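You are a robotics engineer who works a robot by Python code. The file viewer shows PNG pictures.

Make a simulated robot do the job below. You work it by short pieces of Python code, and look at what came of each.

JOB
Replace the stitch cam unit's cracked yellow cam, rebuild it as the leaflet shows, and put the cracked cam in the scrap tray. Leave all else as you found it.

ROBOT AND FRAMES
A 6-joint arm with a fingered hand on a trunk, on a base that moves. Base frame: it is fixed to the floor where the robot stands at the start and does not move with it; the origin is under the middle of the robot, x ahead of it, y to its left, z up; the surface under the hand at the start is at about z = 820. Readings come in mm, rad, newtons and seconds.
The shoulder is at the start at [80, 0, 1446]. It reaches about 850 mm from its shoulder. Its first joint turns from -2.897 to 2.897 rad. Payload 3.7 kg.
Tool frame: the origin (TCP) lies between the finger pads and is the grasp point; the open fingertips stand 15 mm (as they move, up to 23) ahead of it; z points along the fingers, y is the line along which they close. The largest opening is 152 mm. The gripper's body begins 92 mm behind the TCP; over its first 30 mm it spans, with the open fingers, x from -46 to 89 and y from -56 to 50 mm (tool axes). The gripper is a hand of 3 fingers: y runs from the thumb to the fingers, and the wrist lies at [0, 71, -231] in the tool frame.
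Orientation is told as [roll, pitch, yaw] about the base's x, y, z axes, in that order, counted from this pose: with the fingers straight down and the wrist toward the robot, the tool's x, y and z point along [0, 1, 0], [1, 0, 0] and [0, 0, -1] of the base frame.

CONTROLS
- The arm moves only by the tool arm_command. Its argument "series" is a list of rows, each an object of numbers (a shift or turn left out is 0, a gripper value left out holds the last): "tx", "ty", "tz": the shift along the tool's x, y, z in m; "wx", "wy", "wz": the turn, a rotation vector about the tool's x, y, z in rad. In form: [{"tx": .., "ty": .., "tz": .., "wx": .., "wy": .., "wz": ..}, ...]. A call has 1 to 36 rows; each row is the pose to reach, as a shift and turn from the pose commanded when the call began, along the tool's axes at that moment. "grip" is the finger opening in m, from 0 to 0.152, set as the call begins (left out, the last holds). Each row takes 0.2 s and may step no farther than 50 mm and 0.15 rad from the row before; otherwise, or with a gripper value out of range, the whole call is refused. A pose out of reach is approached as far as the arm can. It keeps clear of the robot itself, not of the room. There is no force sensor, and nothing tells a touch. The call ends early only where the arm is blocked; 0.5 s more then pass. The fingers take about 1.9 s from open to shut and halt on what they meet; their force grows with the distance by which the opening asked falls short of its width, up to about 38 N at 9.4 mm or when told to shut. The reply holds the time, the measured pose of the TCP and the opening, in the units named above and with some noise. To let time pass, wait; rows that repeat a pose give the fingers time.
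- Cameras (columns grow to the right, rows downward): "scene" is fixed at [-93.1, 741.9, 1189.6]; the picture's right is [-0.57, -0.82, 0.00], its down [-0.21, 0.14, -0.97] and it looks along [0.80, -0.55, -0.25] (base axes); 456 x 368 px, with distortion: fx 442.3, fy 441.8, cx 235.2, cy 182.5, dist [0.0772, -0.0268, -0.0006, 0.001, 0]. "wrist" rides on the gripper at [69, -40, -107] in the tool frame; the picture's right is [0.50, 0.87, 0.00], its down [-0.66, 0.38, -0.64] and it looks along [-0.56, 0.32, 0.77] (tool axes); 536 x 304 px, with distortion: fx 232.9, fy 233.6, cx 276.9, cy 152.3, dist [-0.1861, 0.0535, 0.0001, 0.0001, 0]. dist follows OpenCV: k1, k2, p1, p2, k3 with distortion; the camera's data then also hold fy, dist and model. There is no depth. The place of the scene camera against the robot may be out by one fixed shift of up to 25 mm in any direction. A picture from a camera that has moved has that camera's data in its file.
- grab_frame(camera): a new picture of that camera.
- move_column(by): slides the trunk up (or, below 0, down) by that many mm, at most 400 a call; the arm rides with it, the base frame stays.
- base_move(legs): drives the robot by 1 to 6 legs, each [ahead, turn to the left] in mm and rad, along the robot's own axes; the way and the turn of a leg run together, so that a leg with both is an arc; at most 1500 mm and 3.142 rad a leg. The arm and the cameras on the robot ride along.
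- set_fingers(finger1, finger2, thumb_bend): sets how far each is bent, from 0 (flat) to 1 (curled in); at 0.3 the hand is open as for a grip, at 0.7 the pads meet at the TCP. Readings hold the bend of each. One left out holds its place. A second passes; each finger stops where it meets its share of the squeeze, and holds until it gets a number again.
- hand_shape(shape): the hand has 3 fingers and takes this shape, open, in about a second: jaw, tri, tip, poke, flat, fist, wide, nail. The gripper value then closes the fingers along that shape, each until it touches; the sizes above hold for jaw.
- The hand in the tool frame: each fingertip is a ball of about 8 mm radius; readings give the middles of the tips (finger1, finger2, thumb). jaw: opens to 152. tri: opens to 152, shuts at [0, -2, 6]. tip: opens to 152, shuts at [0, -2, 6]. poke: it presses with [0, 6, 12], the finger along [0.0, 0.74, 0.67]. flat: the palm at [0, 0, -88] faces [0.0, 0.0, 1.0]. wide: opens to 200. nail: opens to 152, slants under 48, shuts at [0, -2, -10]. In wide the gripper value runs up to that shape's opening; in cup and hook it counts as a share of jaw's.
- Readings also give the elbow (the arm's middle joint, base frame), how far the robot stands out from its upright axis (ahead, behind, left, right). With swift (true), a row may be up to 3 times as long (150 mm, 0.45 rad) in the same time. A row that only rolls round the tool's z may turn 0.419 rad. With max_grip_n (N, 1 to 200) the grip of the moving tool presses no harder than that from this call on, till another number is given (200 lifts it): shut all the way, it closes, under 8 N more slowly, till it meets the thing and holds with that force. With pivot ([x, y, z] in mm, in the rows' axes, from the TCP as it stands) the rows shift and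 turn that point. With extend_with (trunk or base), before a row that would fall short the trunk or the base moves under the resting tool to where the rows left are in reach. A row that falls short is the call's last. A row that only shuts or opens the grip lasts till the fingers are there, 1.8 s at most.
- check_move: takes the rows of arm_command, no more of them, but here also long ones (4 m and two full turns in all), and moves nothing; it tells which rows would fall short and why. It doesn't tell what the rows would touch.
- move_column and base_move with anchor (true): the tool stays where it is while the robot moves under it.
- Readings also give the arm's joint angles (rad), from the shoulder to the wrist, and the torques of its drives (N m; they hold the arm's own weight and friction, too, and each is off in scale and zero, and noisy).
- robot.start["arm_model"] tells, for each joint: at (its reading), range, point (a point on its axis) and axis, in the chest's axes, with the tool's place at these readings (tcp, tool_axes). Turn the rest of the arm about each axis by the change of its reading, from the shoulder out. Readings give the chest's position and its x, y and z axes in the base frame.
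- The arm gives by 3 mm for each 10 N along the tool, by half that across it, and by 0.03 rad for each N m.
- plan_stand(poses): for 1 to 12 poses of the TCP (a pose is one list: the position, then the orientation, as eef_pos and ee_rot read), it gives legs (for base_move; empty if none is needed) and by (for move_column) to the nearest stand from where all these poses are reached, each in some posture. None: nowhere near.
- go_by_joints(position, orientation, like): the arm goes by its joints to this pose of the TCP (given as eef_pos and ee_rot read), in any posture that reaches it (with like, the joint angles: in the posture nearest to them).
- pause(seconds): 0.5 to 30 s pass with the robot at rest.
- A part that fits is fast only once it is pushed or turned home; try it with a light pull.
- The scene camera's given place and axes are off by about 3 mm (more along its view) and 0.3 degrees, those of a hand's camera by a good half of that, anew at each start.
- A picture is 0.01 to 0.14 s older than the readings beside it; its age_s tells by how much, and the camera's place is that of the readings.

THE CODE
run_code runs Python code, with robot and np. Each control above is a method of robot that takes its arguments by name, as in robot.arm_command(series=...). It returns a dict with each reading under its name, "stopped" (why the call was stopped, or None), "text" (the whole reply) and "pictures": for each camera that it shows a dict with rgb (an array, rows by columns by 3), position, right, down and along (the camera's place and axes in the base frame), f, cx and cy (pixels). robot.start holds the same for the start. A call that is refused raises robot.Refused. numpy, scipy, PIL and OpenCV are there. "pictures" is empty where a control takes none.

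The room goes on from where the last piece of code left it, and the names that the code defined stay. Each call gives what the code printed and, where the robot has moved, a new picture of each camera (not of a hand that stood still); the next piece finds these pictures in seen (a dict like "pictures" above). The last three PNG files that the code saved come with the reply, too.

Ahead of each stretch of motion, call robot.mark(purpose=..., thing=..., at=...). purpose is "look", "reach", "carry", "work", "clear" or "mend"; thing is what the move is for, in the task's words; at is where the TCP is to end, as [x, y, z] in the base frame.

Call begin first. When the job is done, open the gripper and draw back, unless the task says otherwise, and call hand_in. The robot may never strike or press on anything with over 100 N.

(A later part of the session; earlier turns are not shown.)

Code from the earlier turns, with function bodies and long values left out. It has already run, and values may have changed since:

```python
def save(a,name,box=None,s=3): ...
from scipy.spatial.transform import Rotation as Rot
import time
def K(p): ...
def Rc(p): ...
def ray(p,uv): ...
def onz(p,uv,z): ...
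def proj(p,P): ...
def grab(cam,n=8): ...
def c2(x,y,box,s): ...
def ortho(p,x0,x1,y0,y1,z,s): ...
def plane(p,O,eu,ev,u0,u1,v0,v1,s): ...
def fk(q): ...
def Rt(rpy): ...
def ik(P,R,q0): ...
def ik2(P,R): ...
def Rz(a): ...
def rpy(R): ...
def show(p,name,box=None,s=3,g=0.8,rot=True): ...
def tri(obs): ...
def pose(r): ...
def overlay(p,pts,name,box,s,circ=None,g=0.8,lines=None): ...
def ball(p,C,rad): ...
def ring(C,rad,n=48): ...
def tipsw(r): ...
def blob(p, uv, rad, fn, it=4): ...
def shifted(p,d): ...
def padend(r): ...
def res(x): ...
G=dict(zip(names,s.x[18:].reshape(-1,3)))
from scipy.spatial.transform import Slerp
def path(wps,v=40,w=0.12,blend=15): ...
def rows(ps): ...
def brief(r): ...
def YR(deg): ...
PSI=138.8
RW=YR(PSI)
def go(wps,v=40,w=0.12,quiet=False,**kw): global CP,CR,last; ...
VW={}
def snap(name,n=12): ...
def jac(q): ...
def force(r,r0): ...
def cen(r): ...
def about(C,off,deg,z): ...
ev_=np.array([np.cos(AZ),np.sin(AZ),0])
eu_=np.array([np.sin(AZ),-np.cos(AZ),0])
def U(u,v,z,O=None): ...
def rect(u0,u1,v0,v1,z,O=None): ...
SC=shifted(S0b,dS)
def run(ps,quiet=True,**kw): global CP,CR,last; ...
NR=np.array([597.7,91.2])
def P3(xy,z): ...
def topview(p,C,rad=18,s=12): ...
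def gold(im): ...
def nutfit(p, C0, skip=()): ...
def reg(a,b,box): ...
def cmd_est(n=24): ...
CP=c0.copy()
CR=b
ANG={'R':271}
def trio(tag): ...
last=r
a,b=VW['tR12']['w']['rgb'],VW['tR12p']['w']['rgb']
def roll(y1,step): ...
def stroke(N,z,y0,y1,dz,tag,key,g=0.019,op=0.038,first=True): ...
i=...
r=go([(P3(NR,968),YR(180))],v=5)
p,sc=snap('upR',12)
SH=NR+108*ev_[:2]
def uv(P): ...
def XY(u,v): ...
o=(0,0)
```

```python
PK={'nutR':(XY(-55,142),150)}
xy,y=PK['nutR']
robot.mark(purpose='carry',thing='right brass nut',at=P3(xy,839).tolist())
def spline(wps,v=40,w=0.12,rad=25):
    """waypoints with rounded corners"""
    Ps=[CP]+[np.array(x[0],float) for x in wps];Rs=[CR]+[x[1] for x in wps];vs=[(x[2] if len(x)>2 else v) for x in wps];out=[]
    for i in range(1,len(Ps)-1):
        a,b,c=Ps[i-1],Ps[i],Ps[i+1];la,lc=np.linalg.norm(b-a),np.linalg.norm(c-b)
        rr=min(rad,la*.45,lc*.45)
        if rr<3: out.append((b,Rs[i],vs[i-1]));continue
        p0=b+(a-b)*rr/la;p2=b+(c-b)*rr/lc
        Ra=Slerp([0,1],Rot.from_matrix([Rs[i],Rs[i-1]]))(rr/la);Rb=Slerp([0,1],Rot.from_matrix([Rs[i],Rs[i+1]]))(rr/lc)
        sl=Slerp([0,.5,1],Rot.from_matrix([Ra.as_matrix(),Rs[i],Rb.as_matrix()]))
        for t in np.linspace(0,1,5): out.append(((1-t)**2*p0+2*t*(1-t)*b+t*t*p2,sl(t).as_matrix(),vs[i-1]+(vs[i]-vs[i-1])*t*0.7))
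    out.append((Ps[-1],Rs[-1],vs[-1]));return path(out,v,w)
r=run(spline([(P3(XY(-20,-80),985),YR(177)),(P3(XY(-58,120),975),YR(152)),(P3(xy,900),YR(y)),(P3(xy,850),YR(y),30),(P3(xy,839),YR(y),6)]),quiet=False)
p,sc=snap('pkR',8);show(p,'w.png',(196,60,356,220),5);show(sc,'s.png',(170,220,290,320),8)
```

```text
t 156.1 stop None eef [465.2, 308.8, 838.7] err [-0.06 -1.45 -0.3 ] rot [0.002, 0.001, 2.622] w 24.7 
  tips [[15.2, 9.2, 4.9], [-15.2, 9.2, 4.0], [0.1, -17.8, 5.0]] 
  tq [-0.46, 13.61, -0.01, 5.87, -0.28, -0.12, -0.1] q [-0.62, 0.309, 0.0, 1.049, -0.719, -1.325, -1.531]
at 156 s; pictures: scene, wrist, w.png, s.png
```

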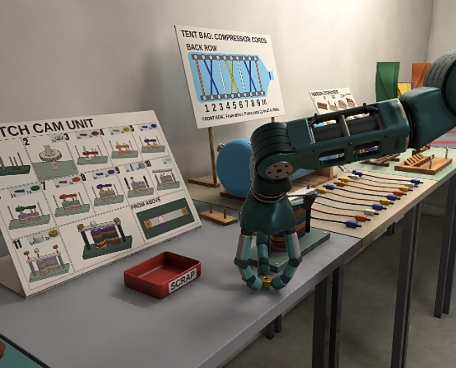

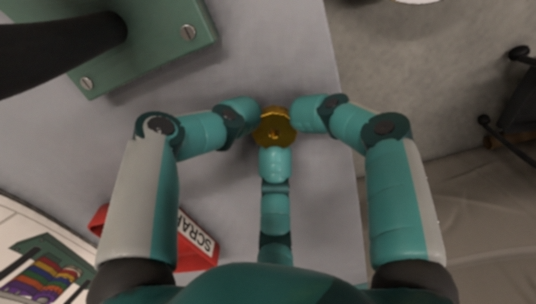

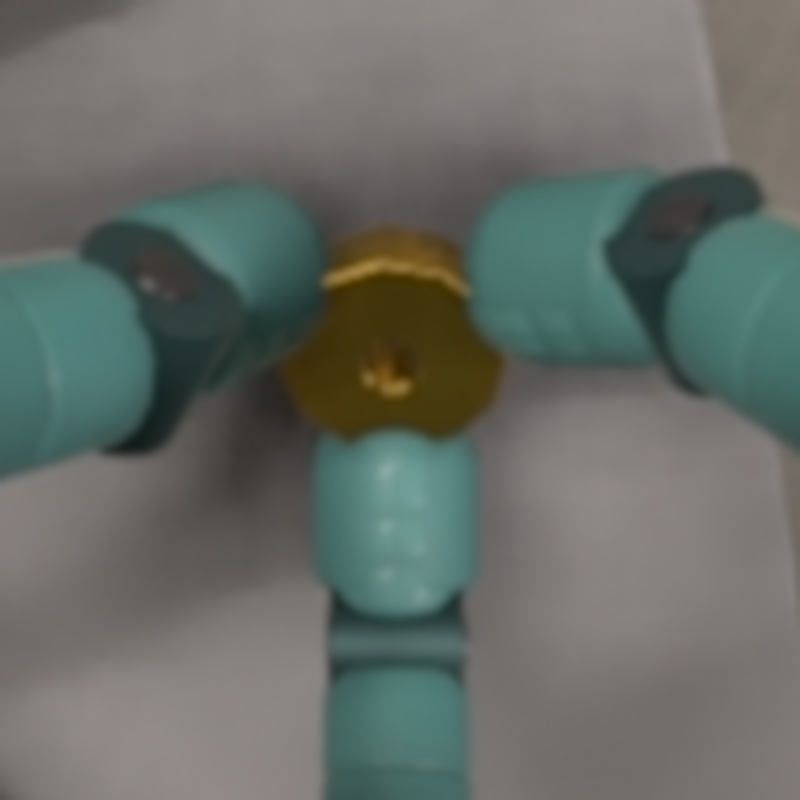

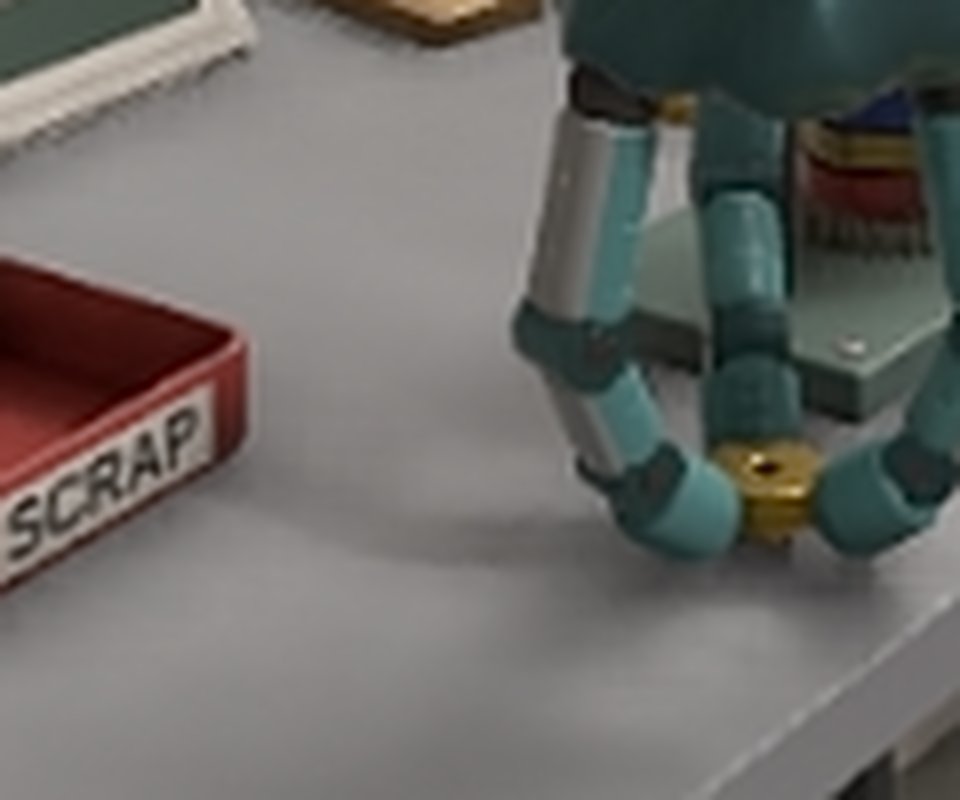

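```python
r0=last
r=run([(P3(xy,836.5),YR(y))],quiet=False);print(force(r,r0))
p,sc=snap('pkR2',8)
a,b=VW['pkR'],VW['pkR2']
print('scene nut',reg(a['s']['rgb'],b['s']['rgb'],(261,274,272,289)),'scene hand',reg(a['s']['rgb'],b['s']['rgb'],(245,175,290,215)),'wrist screw',reg(a['w']['rgb'],b['w']['rgb'],(75,70,105,102)),'wrist nut',reg(a['w']['rgb'],b['w']['rgb'],(264,108,286,140)))
```

```text
t 156.8 stop None eef [465.9, 309.9, 835.7] err [ 0.64 -0.35 -0.8 ] rot [0.003, 0.001, 2.616] w 25.3 
  tips [[16.0, 9.0, 3.6], [-15.2, 9.2, 4.0], [0.1, -17.8, 5.0]] 
  tq [-0.52, 15.44, 0.32, 4.97, -0.37, -0.21, 0.03] q [-0.62, 0.319, 0.0, 1.021, -0.721, -1.318, -1.513]
[0.52 0.27 0.42]
scene nut [-0.31  1.8   0.96  2.08] scene hand [-0.48  2.16  0.98  0.61] wrist screw [-3.76  3.28  0.92 -0.93] wrist nut [ 0.1   0.26  0.94 -0.4 ]
at 157 s; pictures: scene, wrist
```

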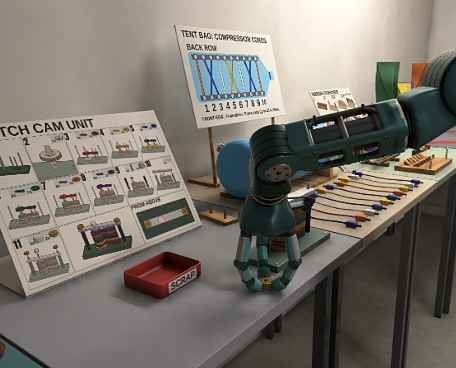

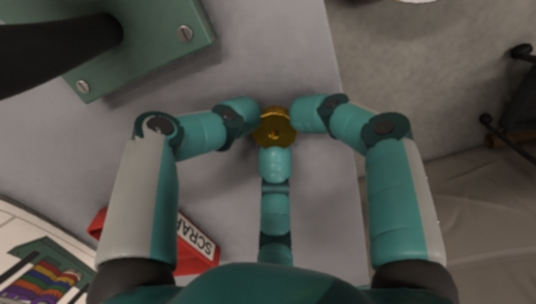

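```python
r0=last
r=run([(P3(xy,834.5),YR(y))],quiet=False);print(force(r,r0))
p,sc=snap('pkR3',8)
a,b=VW['pkR2'],VW['pkR3']
print('scene nut',reg(a['s']['rgb'],b['s']['rgb'],(261,276,272,290)),'scene hand',reg(a['s']['rgb'],b['s']['rgb'],(245,175,290,215)),'wrist screw',reg(a['w']['rgb'],b['w']['rgb'],(72,73,102,105)),'wrist nut',reg(a['w']['rgb'],b['w']['rgb'],(264,108,286,140)))
save(np.hstack([VW[k]['s']['rgb'][260:305,240:295] for k in('pkR','pkR2','pkR3')])*1.3,'s.png',None,9)
```

```text
t 157.5 stop None eef [464.2, 310.4, 834.4] err [-1.06  0.15 -0.1 ] rot [0.001, 0.001, 2.614] w 24.9 
  tips [[16.0, 9.0, 3.6], [-15.2, 9.2, 4.0], [0.1, -17.8, 5.0]] 
  tq [-0.67, 13.65, 0.32, 4.52, -0.25, -0.04, -0.09] q [-0.62, 0.321, 0.0, 1.012, -0.723, -1.312, -1.508]
[ 0.07 -0.25 -3.  ]
scene nut [0.03 0.37 0.94 2.35] scene hand [0.14 0.64 0.99 0.18] wrist screw [-0.9   0.79  1.06  0.7 ] wrist nut [-0.07 -0.03  1.08  0.53]
at 158 s; pictures: scene, wrist, s.png
```

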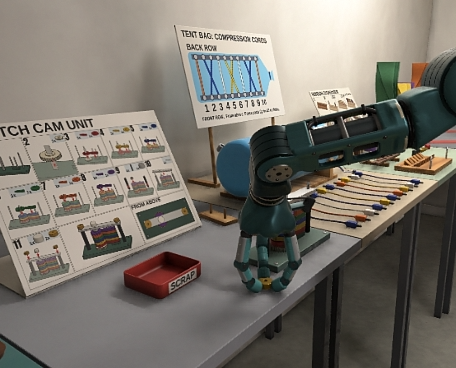

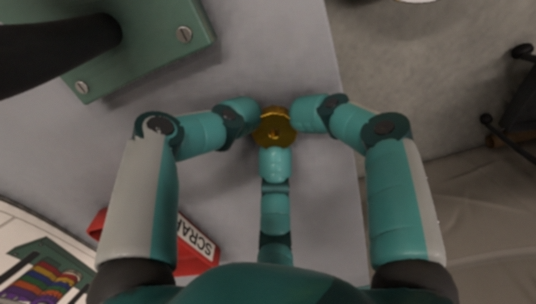

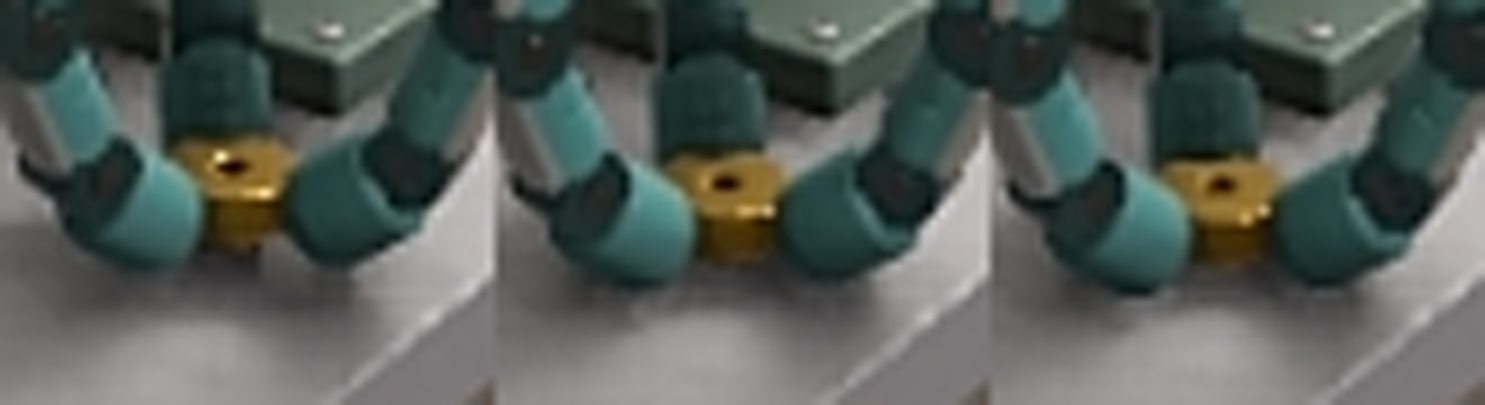

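```python
NL=NR+164*ev_[:2];print(NL)
print([ (y,(robot.check_move(series=rows([(P3(NL,z),YR(y))])).get('would fall short') or 'ok')[14:30]) for z in(948,975) for y in(85,90,95,100,105,110,200,204,207)])
robot.mark(purpose='clear',thing='right brass nut',at=P3(xy,900).tolist())
r=run([(P3(xy,835.7),YR(y))],grip=0.040)
r=run([(CP,CR)]+spline([(P3(xy,850),YR(y),10),(P3(xy,900),YR(y))]))
robot.mark(purpose='reach',thing='left brass nut',at=P3(NL,948).tolist())
p,sc=snap('pkRup',6);show(p,'w0.png',(136,20,416,220),4)
r=run(spline([(P3(XY(-45,125),975),YR(140)),(P3(NL,975),YR(115)),(P3(NL,966),YR(108))],w=0.14),quiet=False)
p,sc=snap('hL',10);print(nutfit(p,P3(NL,941)));show(p,'w.png',(136,20,416,220),5)
```

```text
[544.98 246.5 ]
[(85, 'joint 5 at its e'), (90, ''), (95, ''), (100, ''), (105, ''), (110, ''), (200, ''), (204, ''), (207, 'joint 6 at its e'), (85, 'joint 5 at its e'), (90, 'joint 5 at its e'), (95, 'joint 5 at its e'), (100, ''), (105, ''), (110, ''), (200, ''), (204, 'joint 6 at its e'), (207, 'joint 6 at its e')]
t 161.6 stop None eef [546.2, 246.2, 964.7] err [ 1.22 -0.3  -1.3 ] rot [-0.001, 0.006, 1.883] w 38.8 
  tips [[23.8, 13.4, 5.8], [-24.5, 13.6, 6.3], [-0.6, -27.8, 5.9]] 
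  tq [-0.17, 16.89, 0.12, 5.84, -0.29, -0.2, -0.19] q [-0.363, 0.469, 0.0, 1.276, -0.705, -1.93, -1.414]
(array([545.23, 247.14, 941.  ]), np.float64(17.22454941411166), array([13.09, 12.15]), np.float64(-2.300071655267641))
at 162 s; pictures: scene, wrist, w0.png, w.png
```

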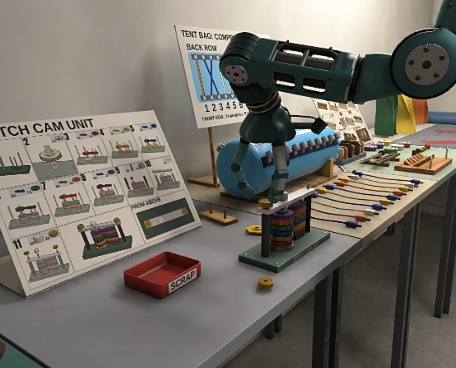

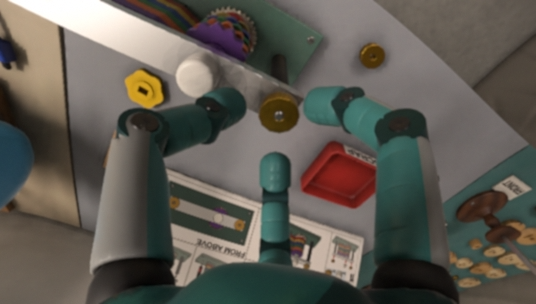

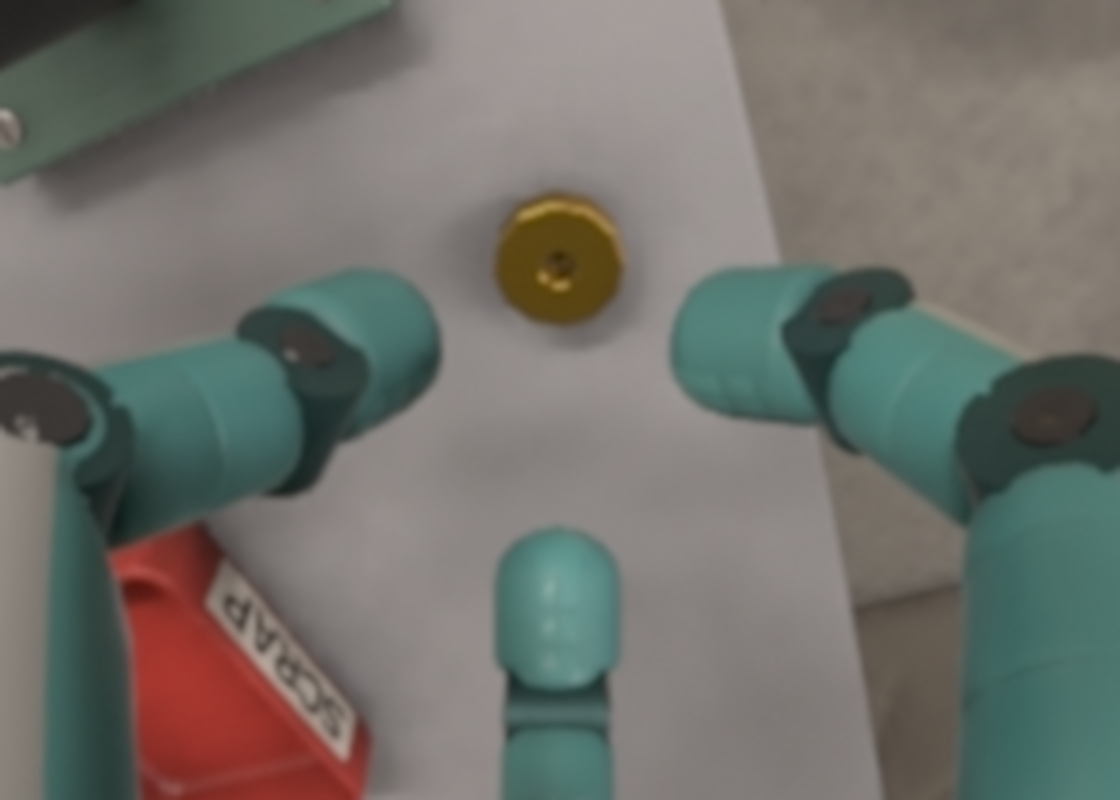

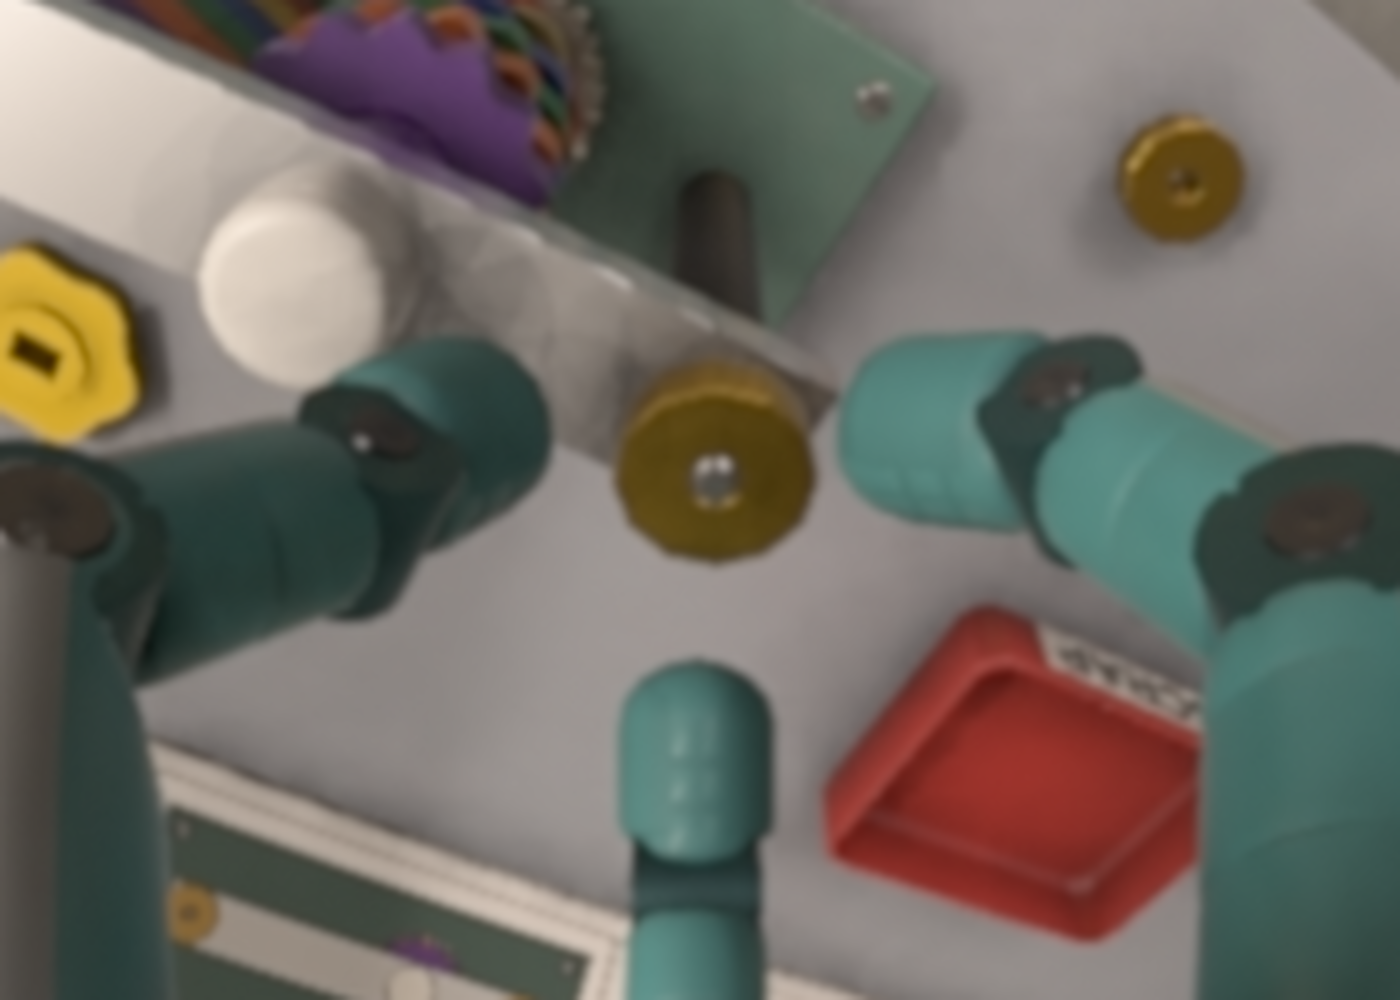

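```python
p=VW['hL']['w'];c=onz(p,c2(291,290,(136,20),5),946);print(c,uv(c),uv([545.23,247.14]))
robot.mark(purpose='reach',thing='white cap',at=P3(SH,949).tolist())
r=run(spline([(P3(NL*.8+SH*.2,973),YR(115)),(P3(SH,973),YR(PSI-3)),(P3(SH,966),YR(PSI))],w=0.14,v=25),quiet=False,grip=0.036)
p,sc=snap('hC',10)
overlay(p,[P3(SH,946)],'w.png',(176,20,376,220),5,lines=[ring(P3(SH,946),12),ring(P3(SH,928),12),ring(P3(NL,941),13)]);
```

```text
[562.13 192.38 946.  ] [-1.16 -0.75] [ 0.44 56.53]
t 163.2 stop None eef [562.2, 192.9, 963.6] err [-0.78 -0.57 -2.4 ] rot [0.002, -0.004, 2.421] w 34.7 
  tips [[23.4, 13.3, 6.5], [-22.8, 13.2, 6.7], [0.5, -25.0, 6.3]] 
  tq [-0.66, 14.83, 0.36, 6.24, -0.34, 0.1, -0.08] q [-0.236, 0.3, 0.0, 1.545, -0.656, -1.59, -1.984]
at 163 s; pictures: scene, wrist, w.png
```

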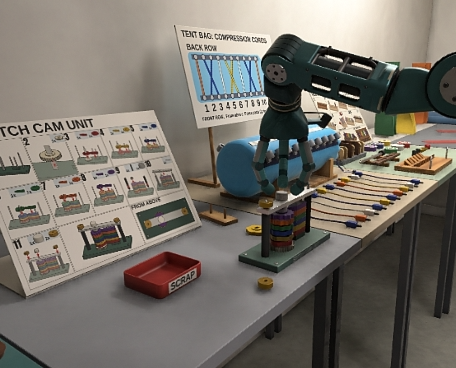

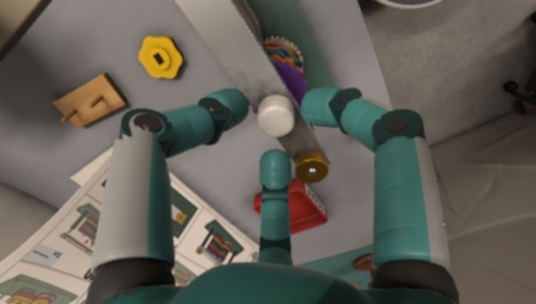

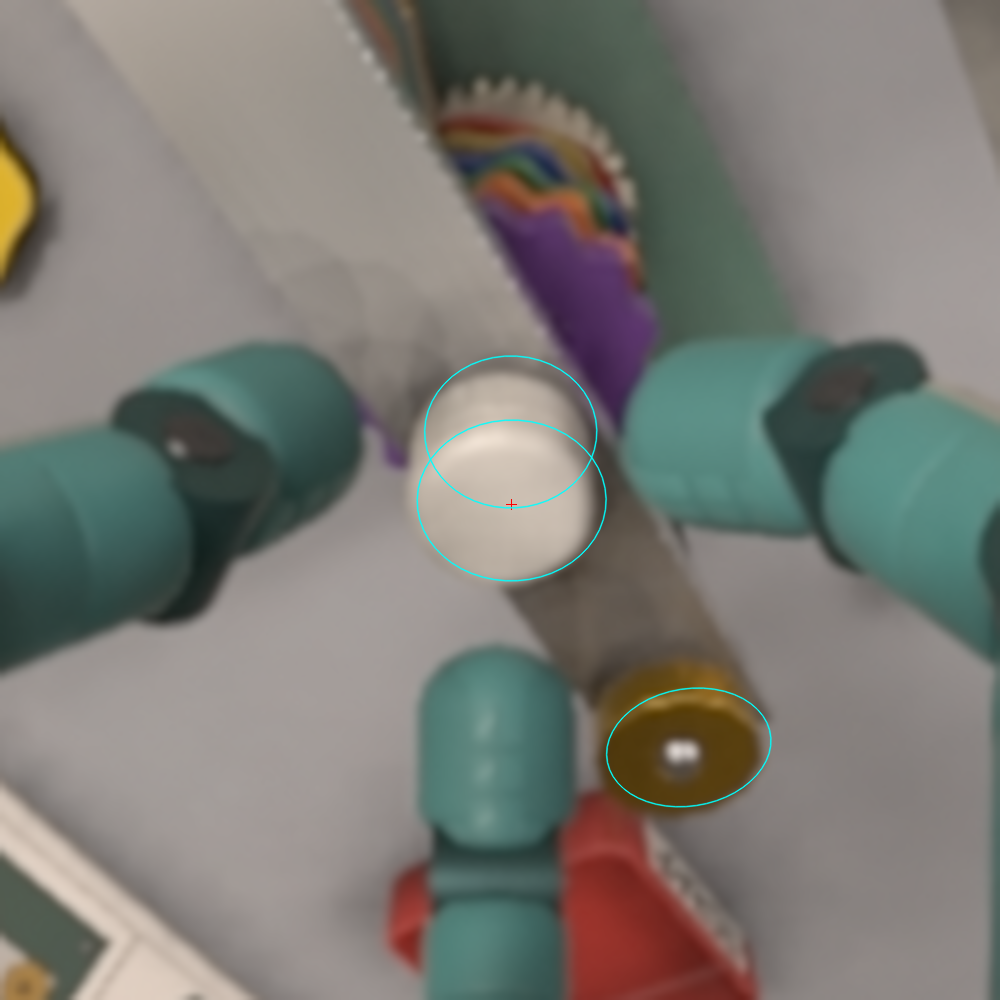

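```python
r=go([(P3(SH,950),RW)],v=6)
r0=run([(CP,CR)],grip=0.016,quiet=False);print(cen(r0))
p,sc=snap('gC',8)
robot.mark(purpose='work',thing='white cap',at=P3(SH,956).tolist())
r=go([(P3(SH,955.5),RW)],v=2);print(force(r,r0))
p,sc=snap('pC',8)
save(np.hstack([VW[k]['w']['rgb'][70:190,216:336] for k in('gC','pC')])*1.2,'w1.png',None,6)
save(np.hstack([VW[k]['s']['rgb'][170:225,250:315] for k in('gC','pC')])*1.3,'s.png',None,11)
```

```text
t 164.2 stop None eef [561.3, 194.0, 948.8] err [-1.68  0.53 -1.2 ] rot [0.0, -0.002, 2.419] w 34.7 
  tips [[23.4, 13.3, 6.5], [-22.8, 13.2, 6.7], [0.5, -25.0, 6.3]] 
  tq [-0.57, 13.22, 0.48, 6.59, -0.38, 0.32, -0.09] q [-0.237, 0.295, 0.0, 1.496, -0.658, -1.55, -1.948]
t 166.0 stop None eef [561.5, 194.4, 947.9] err [-1.48  0.93 -2.1 ] rot [0.004, -0.004, 2.421] w 21.3 
  tips [[14.6, 7.6, 5.4], [-16.1, 8.6, 5.4], [0.2, -17.4, 5.1]] 
  tq [0.82, 18.15, 0.35, 8.57, -0.69, 0.36, -0.17] q [-0.237, 0.295, 0.0, 1.492, -0.656, -1.546, -1.95]
(array([-1.04, -0.03]), np.float64(17.371247327346794))
t 167.8 stop None eef [563.4, 194.0, 956.9] err [0.42 0.53 1.4 ] rot [0.0, -0.002, 2.419] w 21.5 
  tips [[14.6, 7.6, 5.4], [-16.1, 9.0, 4.5], [0.0, -16.2, 4.7]] 
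  tq [-0.28, 14.2, 0.37, 5.71, -0.28, 0.32, -0.02] q [-0.236, 0.297, 0.0, 1.517, -0.656, -1.566, -1.963]
[  1.35   0.19 -10.51]
at 168 s; pictures: scene, wrist, w1.png, s.png
```

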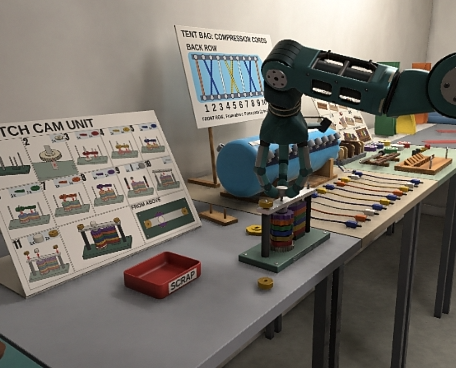

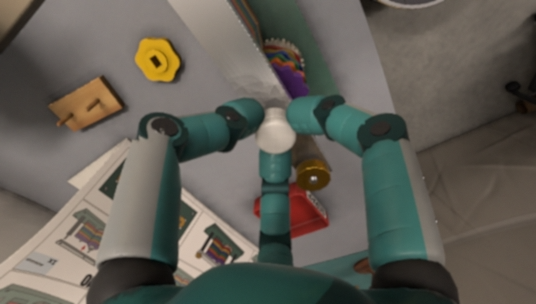

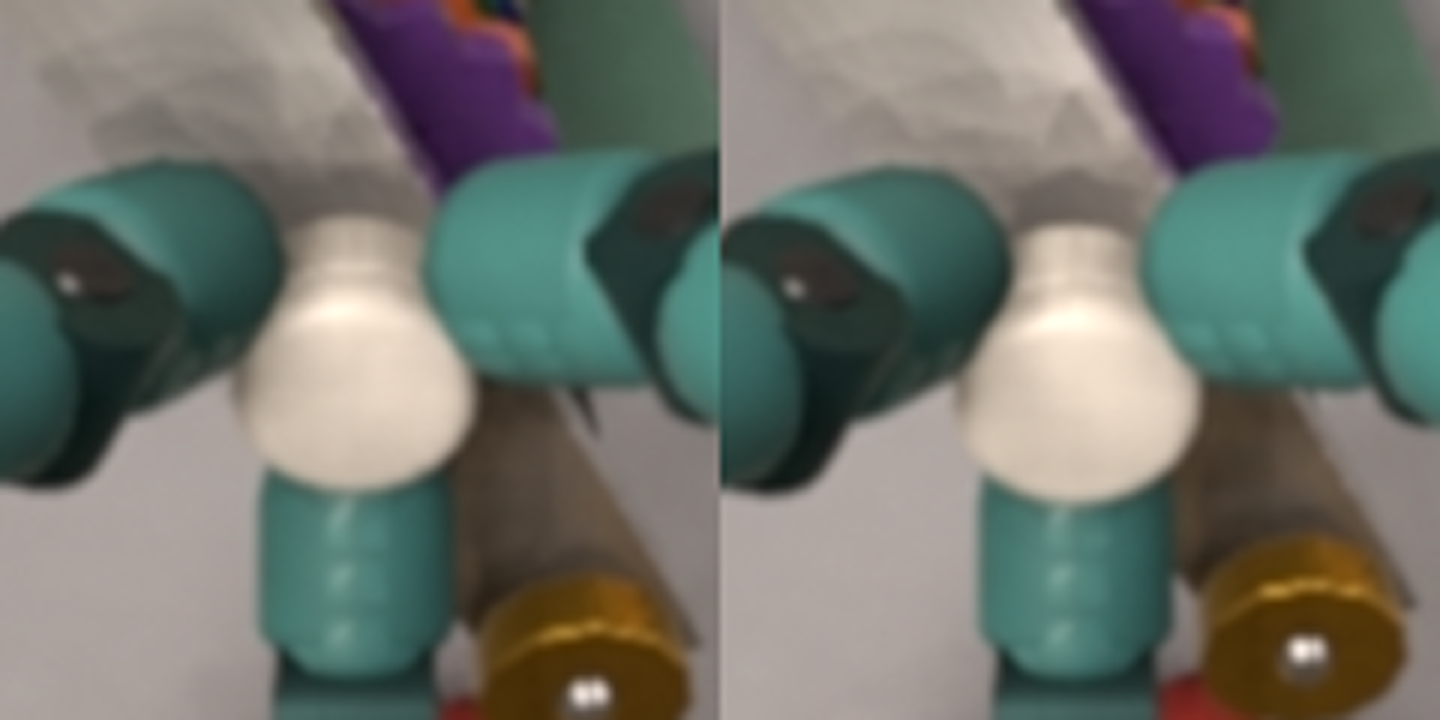

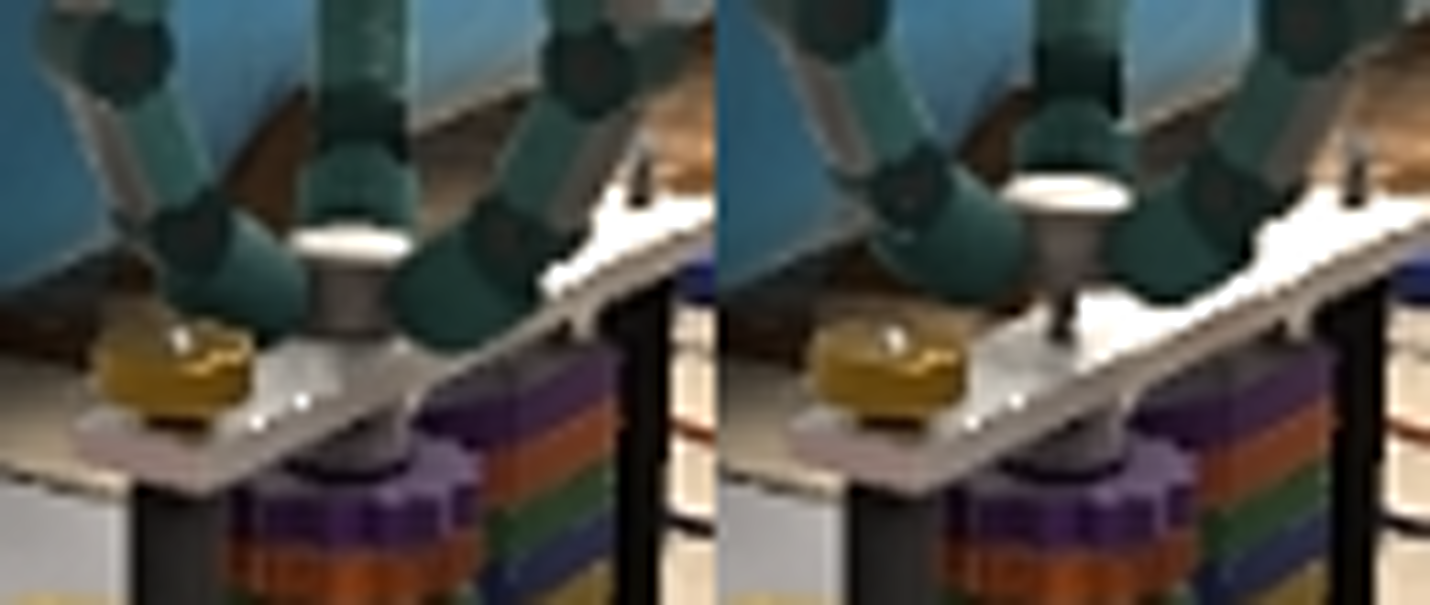

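```python
PK['cap']=(XY(-8,212),190);xy,y=PK['cap']
print(robot.check_move(series=rows([(P3(xy,834),YR(y))])).get('would fall short'))
robot.mark(purpose='carry',thing='white cap',at=P3(xy,835).tolist())
r=go([(P3(SH,972),RW)],v=6)
p,sc=snap('upC',10);show(p,'w0.png',(216,50,336,170),7);show(sc,'s0.png',(250,160,330,230),12)
r=run(spline([(P3(XY(-4,40),982),YR(148)),(P3(xy,975),YR(180)),(P3(xy,900),YR(y)),(P3(xy,848),YR(y),30),(P3(xy,835),YR(y),5)],w=0.14),quiet=False)
p,sc=snap('pkC',8);show(sc,'s.png',(170,220,290,320),8)
```

```text
None
t 168.7 stop None eef [562.3, 194.0, 970.6] err [-0.68  0.53 -1.4 ] rot [0.0, -0.002, 2.419] w 21.5 
  tips [[14.6, 7.6, 5.4], [-16.1, 9.0, 4.5], [0.0, -16.2, 4.7]] 
  tq [-0.68, 15.34, 0.53, 5.98, -0.39, 0.2, -0.1] q [-0.236, 0.304, 0.0, 1.567, -0.656, -1.611, -1.998]
t 171.6 stop None eef [487.2, 391.8, 835.5] err [-0.06  0.15  0.5 ] rot [0.001, 0.003, -2.97] w 22.0 
  tips [[13.5, 8.5, 4.6], [-16.1, 9.0, 4.5], [0.0, -16.2, 4.7]] 
  tq [-1.03, 17.24, 0.45, 5.05, -0.18, 0.31, -0.12] q [-0.642, 0.48, 0.0, 0.73, -0.681, -0.792, -1.984]
at 172 s; pictures: scene, wrist, w0.png, s0.png, s.png
```

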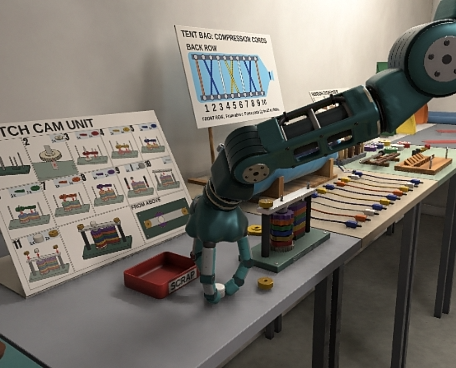

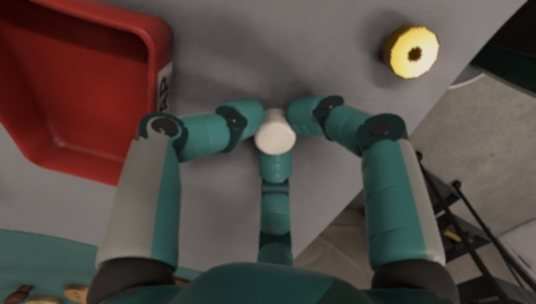

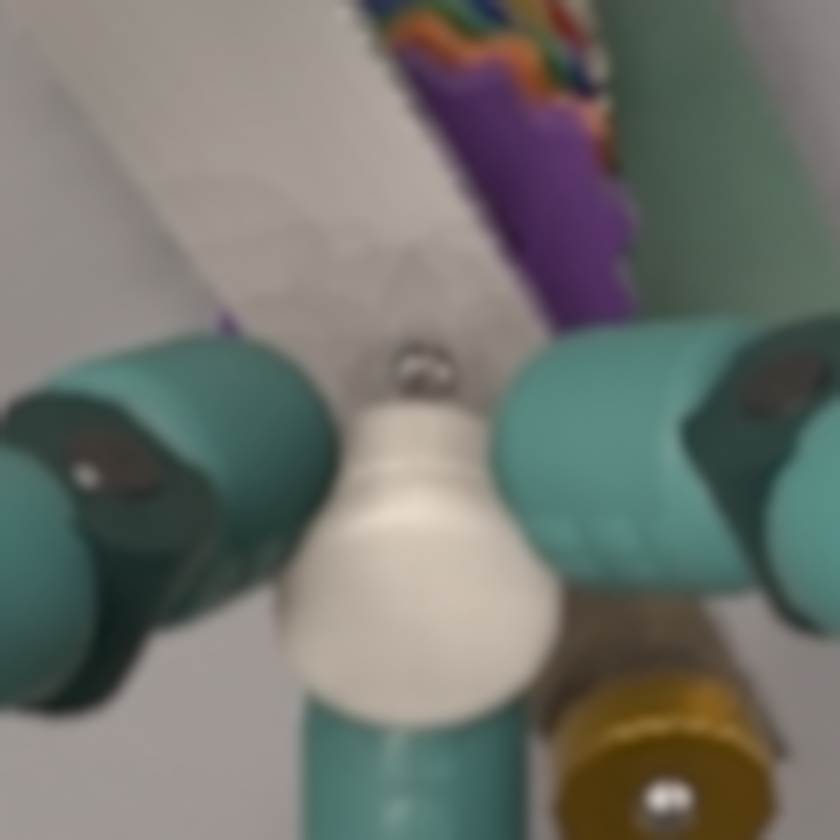

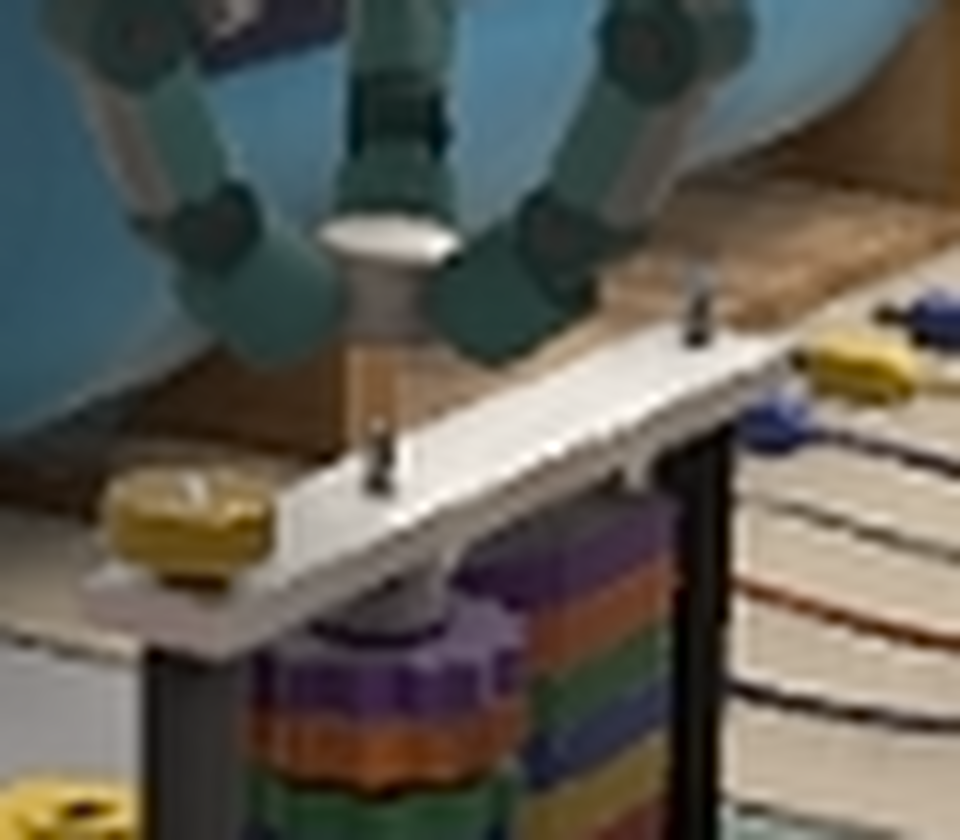

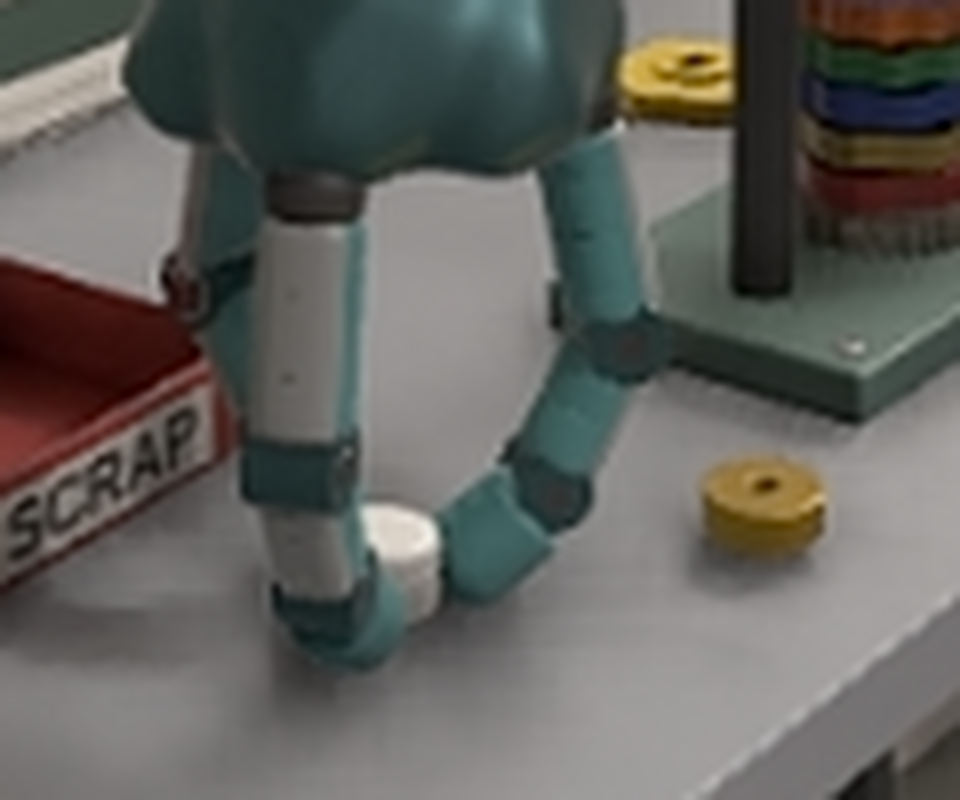

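```python
robot.mark(purpose='clear',thing='white cap',at=P3(xy,900).tolist())
r=run([(CP,CR),(CP,CR)],grip=0.034,quiet=False)
p,sc=snap('pkC2',4)
robot.mark(purpose='reach',thing='left brass nut',at=P3(NL,948).tolist())
NL=np.array([545.0,247.2])
r=run(spline([(P3(xy,852),YR(y),10),(P3(xy,915),YR(y)),(P3(XY(-5,130),975),YR(150)),(P3(NL,972),YR(108)),(P3(NL,958),YR(98),12),(P3(NL,949),YR(93),5)],w=0.145),quiet=False)
p,sc=snap('aL',8);print(nutfit(p,P3(NL,941)));show(p,'w.png',(176,50,376,220),5);show(sc,'s.png',(190,160,330,310),7)
```

```text
t 172.9 stop None eef [486.9, 390.7, 834.5] err [-0.36 -0.95 -0.5 ] rot [-0.001, 0.003, -2.97] w 35.3 
  tips [[21.7, 12.6, 6.8], [-22.9, 13.0, 5.2], [0.0, -25.3, 5.7]] 
  tq [-0.38, 15.72, 0.57, 5.2, -0.11, 0.15, -0.11] q [-0.642, 0.48, 0.0, 0.735, -0.681, -0.794, -1.988]
t 176.6 stop None eef [546.1, 247.0, 949.0] err [ 1.1 -0.2  0. ] rot [0.001, -0.001, 1.618] w 35.0 
  tips [[21.8, 13.3, 6.3], [-22.9, 13.0, 5.2], [0.2, -25.1, 5.3]] 
  tq [-1.89, 17.27, -0.1, 5.12, -0.22, -0.35, -0.05] q [-0.342, 0.525, 0.0, 1.101, -0.618, -1.986, -1.127]
(array([545.15, 247.55, 941.  ]), np.float64(17.83296397462635), array([12.71, 12.39]), np.float64(-2.5595758940425744))
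at 177 s; pictures: scene, wrist, w.png, s.png
```

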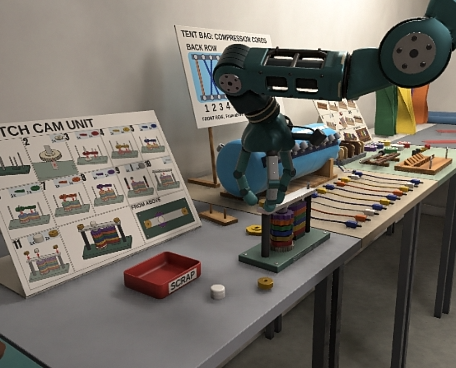

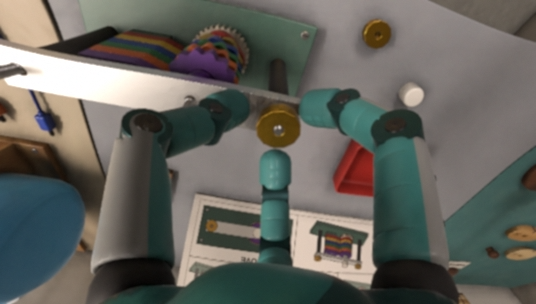

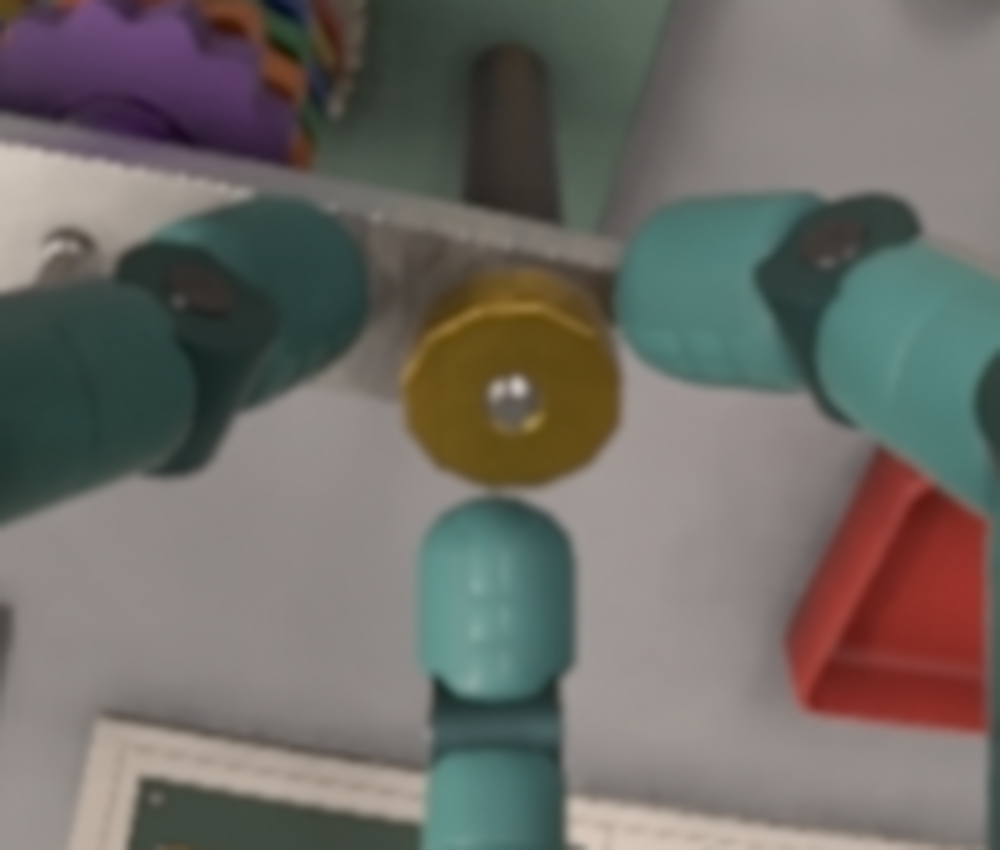

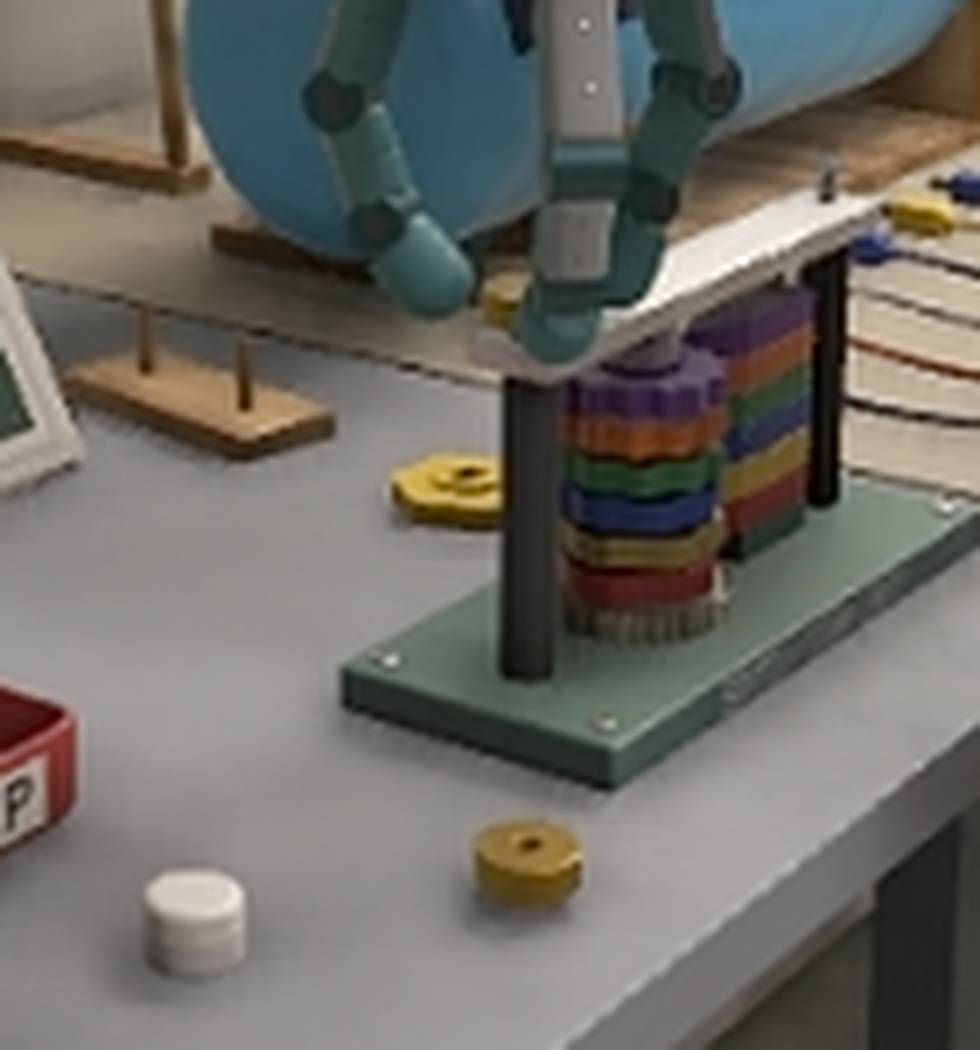

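```python
NL=np.array([545.1,248.0]);ANG['L']=0
robot.mark(purpose='work',thing='left brass nut',at=P3(NL,952).tolist())
r0=run([(P3(NL,949),YR(93))],grip=0.019);r0=run([(CP,CR)]) if r0['gripper_width']>26 else r0
brief(r0);snap('gL0',2)
r=run([(P3(NL,949.3),YR(a)) for a in np.linspace(98,202,9)],quiet=False);ANG['L']+=109;snap('tL1',2)
for i in(2,3):
    r=stroke(NL,949+0.25*i,93,202,0.5,'L%d'%i,'L',op=0.035)
save(np.hstack([VW[k]['w']['rgb'][85:160,246:306] for k in('gL0','tL1','tL2','tL3')])*1.6,'w2.png',None,6)
```

```text
t 178.4 stop None eef [544.5, 249.8, 947.1] err [-0.6  1.8 -1.9] rot [0.002, -0.002, 1.622] w 23.3 
  tips [[17.0, 10.1, 6.3], [-15.3, 9.3, 5.0], [0.3, -17.5, 4.8]] 
  tq [0.6, 21.02, 0.76, 6.69, -0.86, -0.02, 0.08] q [-0.346, 0.529, 0.0, 1.093, -0.616, -1.983, -1.124]
t 180.7 stop None eef [544.0, 247.7, 947.8] err [-1.1 -0.3 -1.5] rot [0.005, 0.0, -2.76] w 23.6 
  tips [[15.9, 8.4, 4.4], [-16.3, 8.9, 4.6], [0.3, -17.5, 4.8]] 
  tq [0.89, 17.44, 0.78, 8.73, -0.63, 1.47, -0.34] q [-0.236, 0.187, 0.0, 1.634, -0.113, -1.131, -2.976]
L2 t 188.4 angle 218 grip err [ 1.4  0.6 -0.7] | end err [-1.2  1.8 -1.1] tq [2.8, 13.65, 0.51, 8.0, -0.55, 0.52, -0.44] cen [1.62 1.28] w 23.9 rot -158.0 wall 13
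L3 t 195.8 angle 327 grip err [-0.2  -1.    0.55] | end err [1.2  1.3  0.75] tq [0.71, 12.5, 0.53, 5.93, -0.09, 0.2, -0.18] cen [-0.08  0.93] w 22.7 rot -158.1 wall 15
at 196 s; pictures: scene, wrist, w2.png
```

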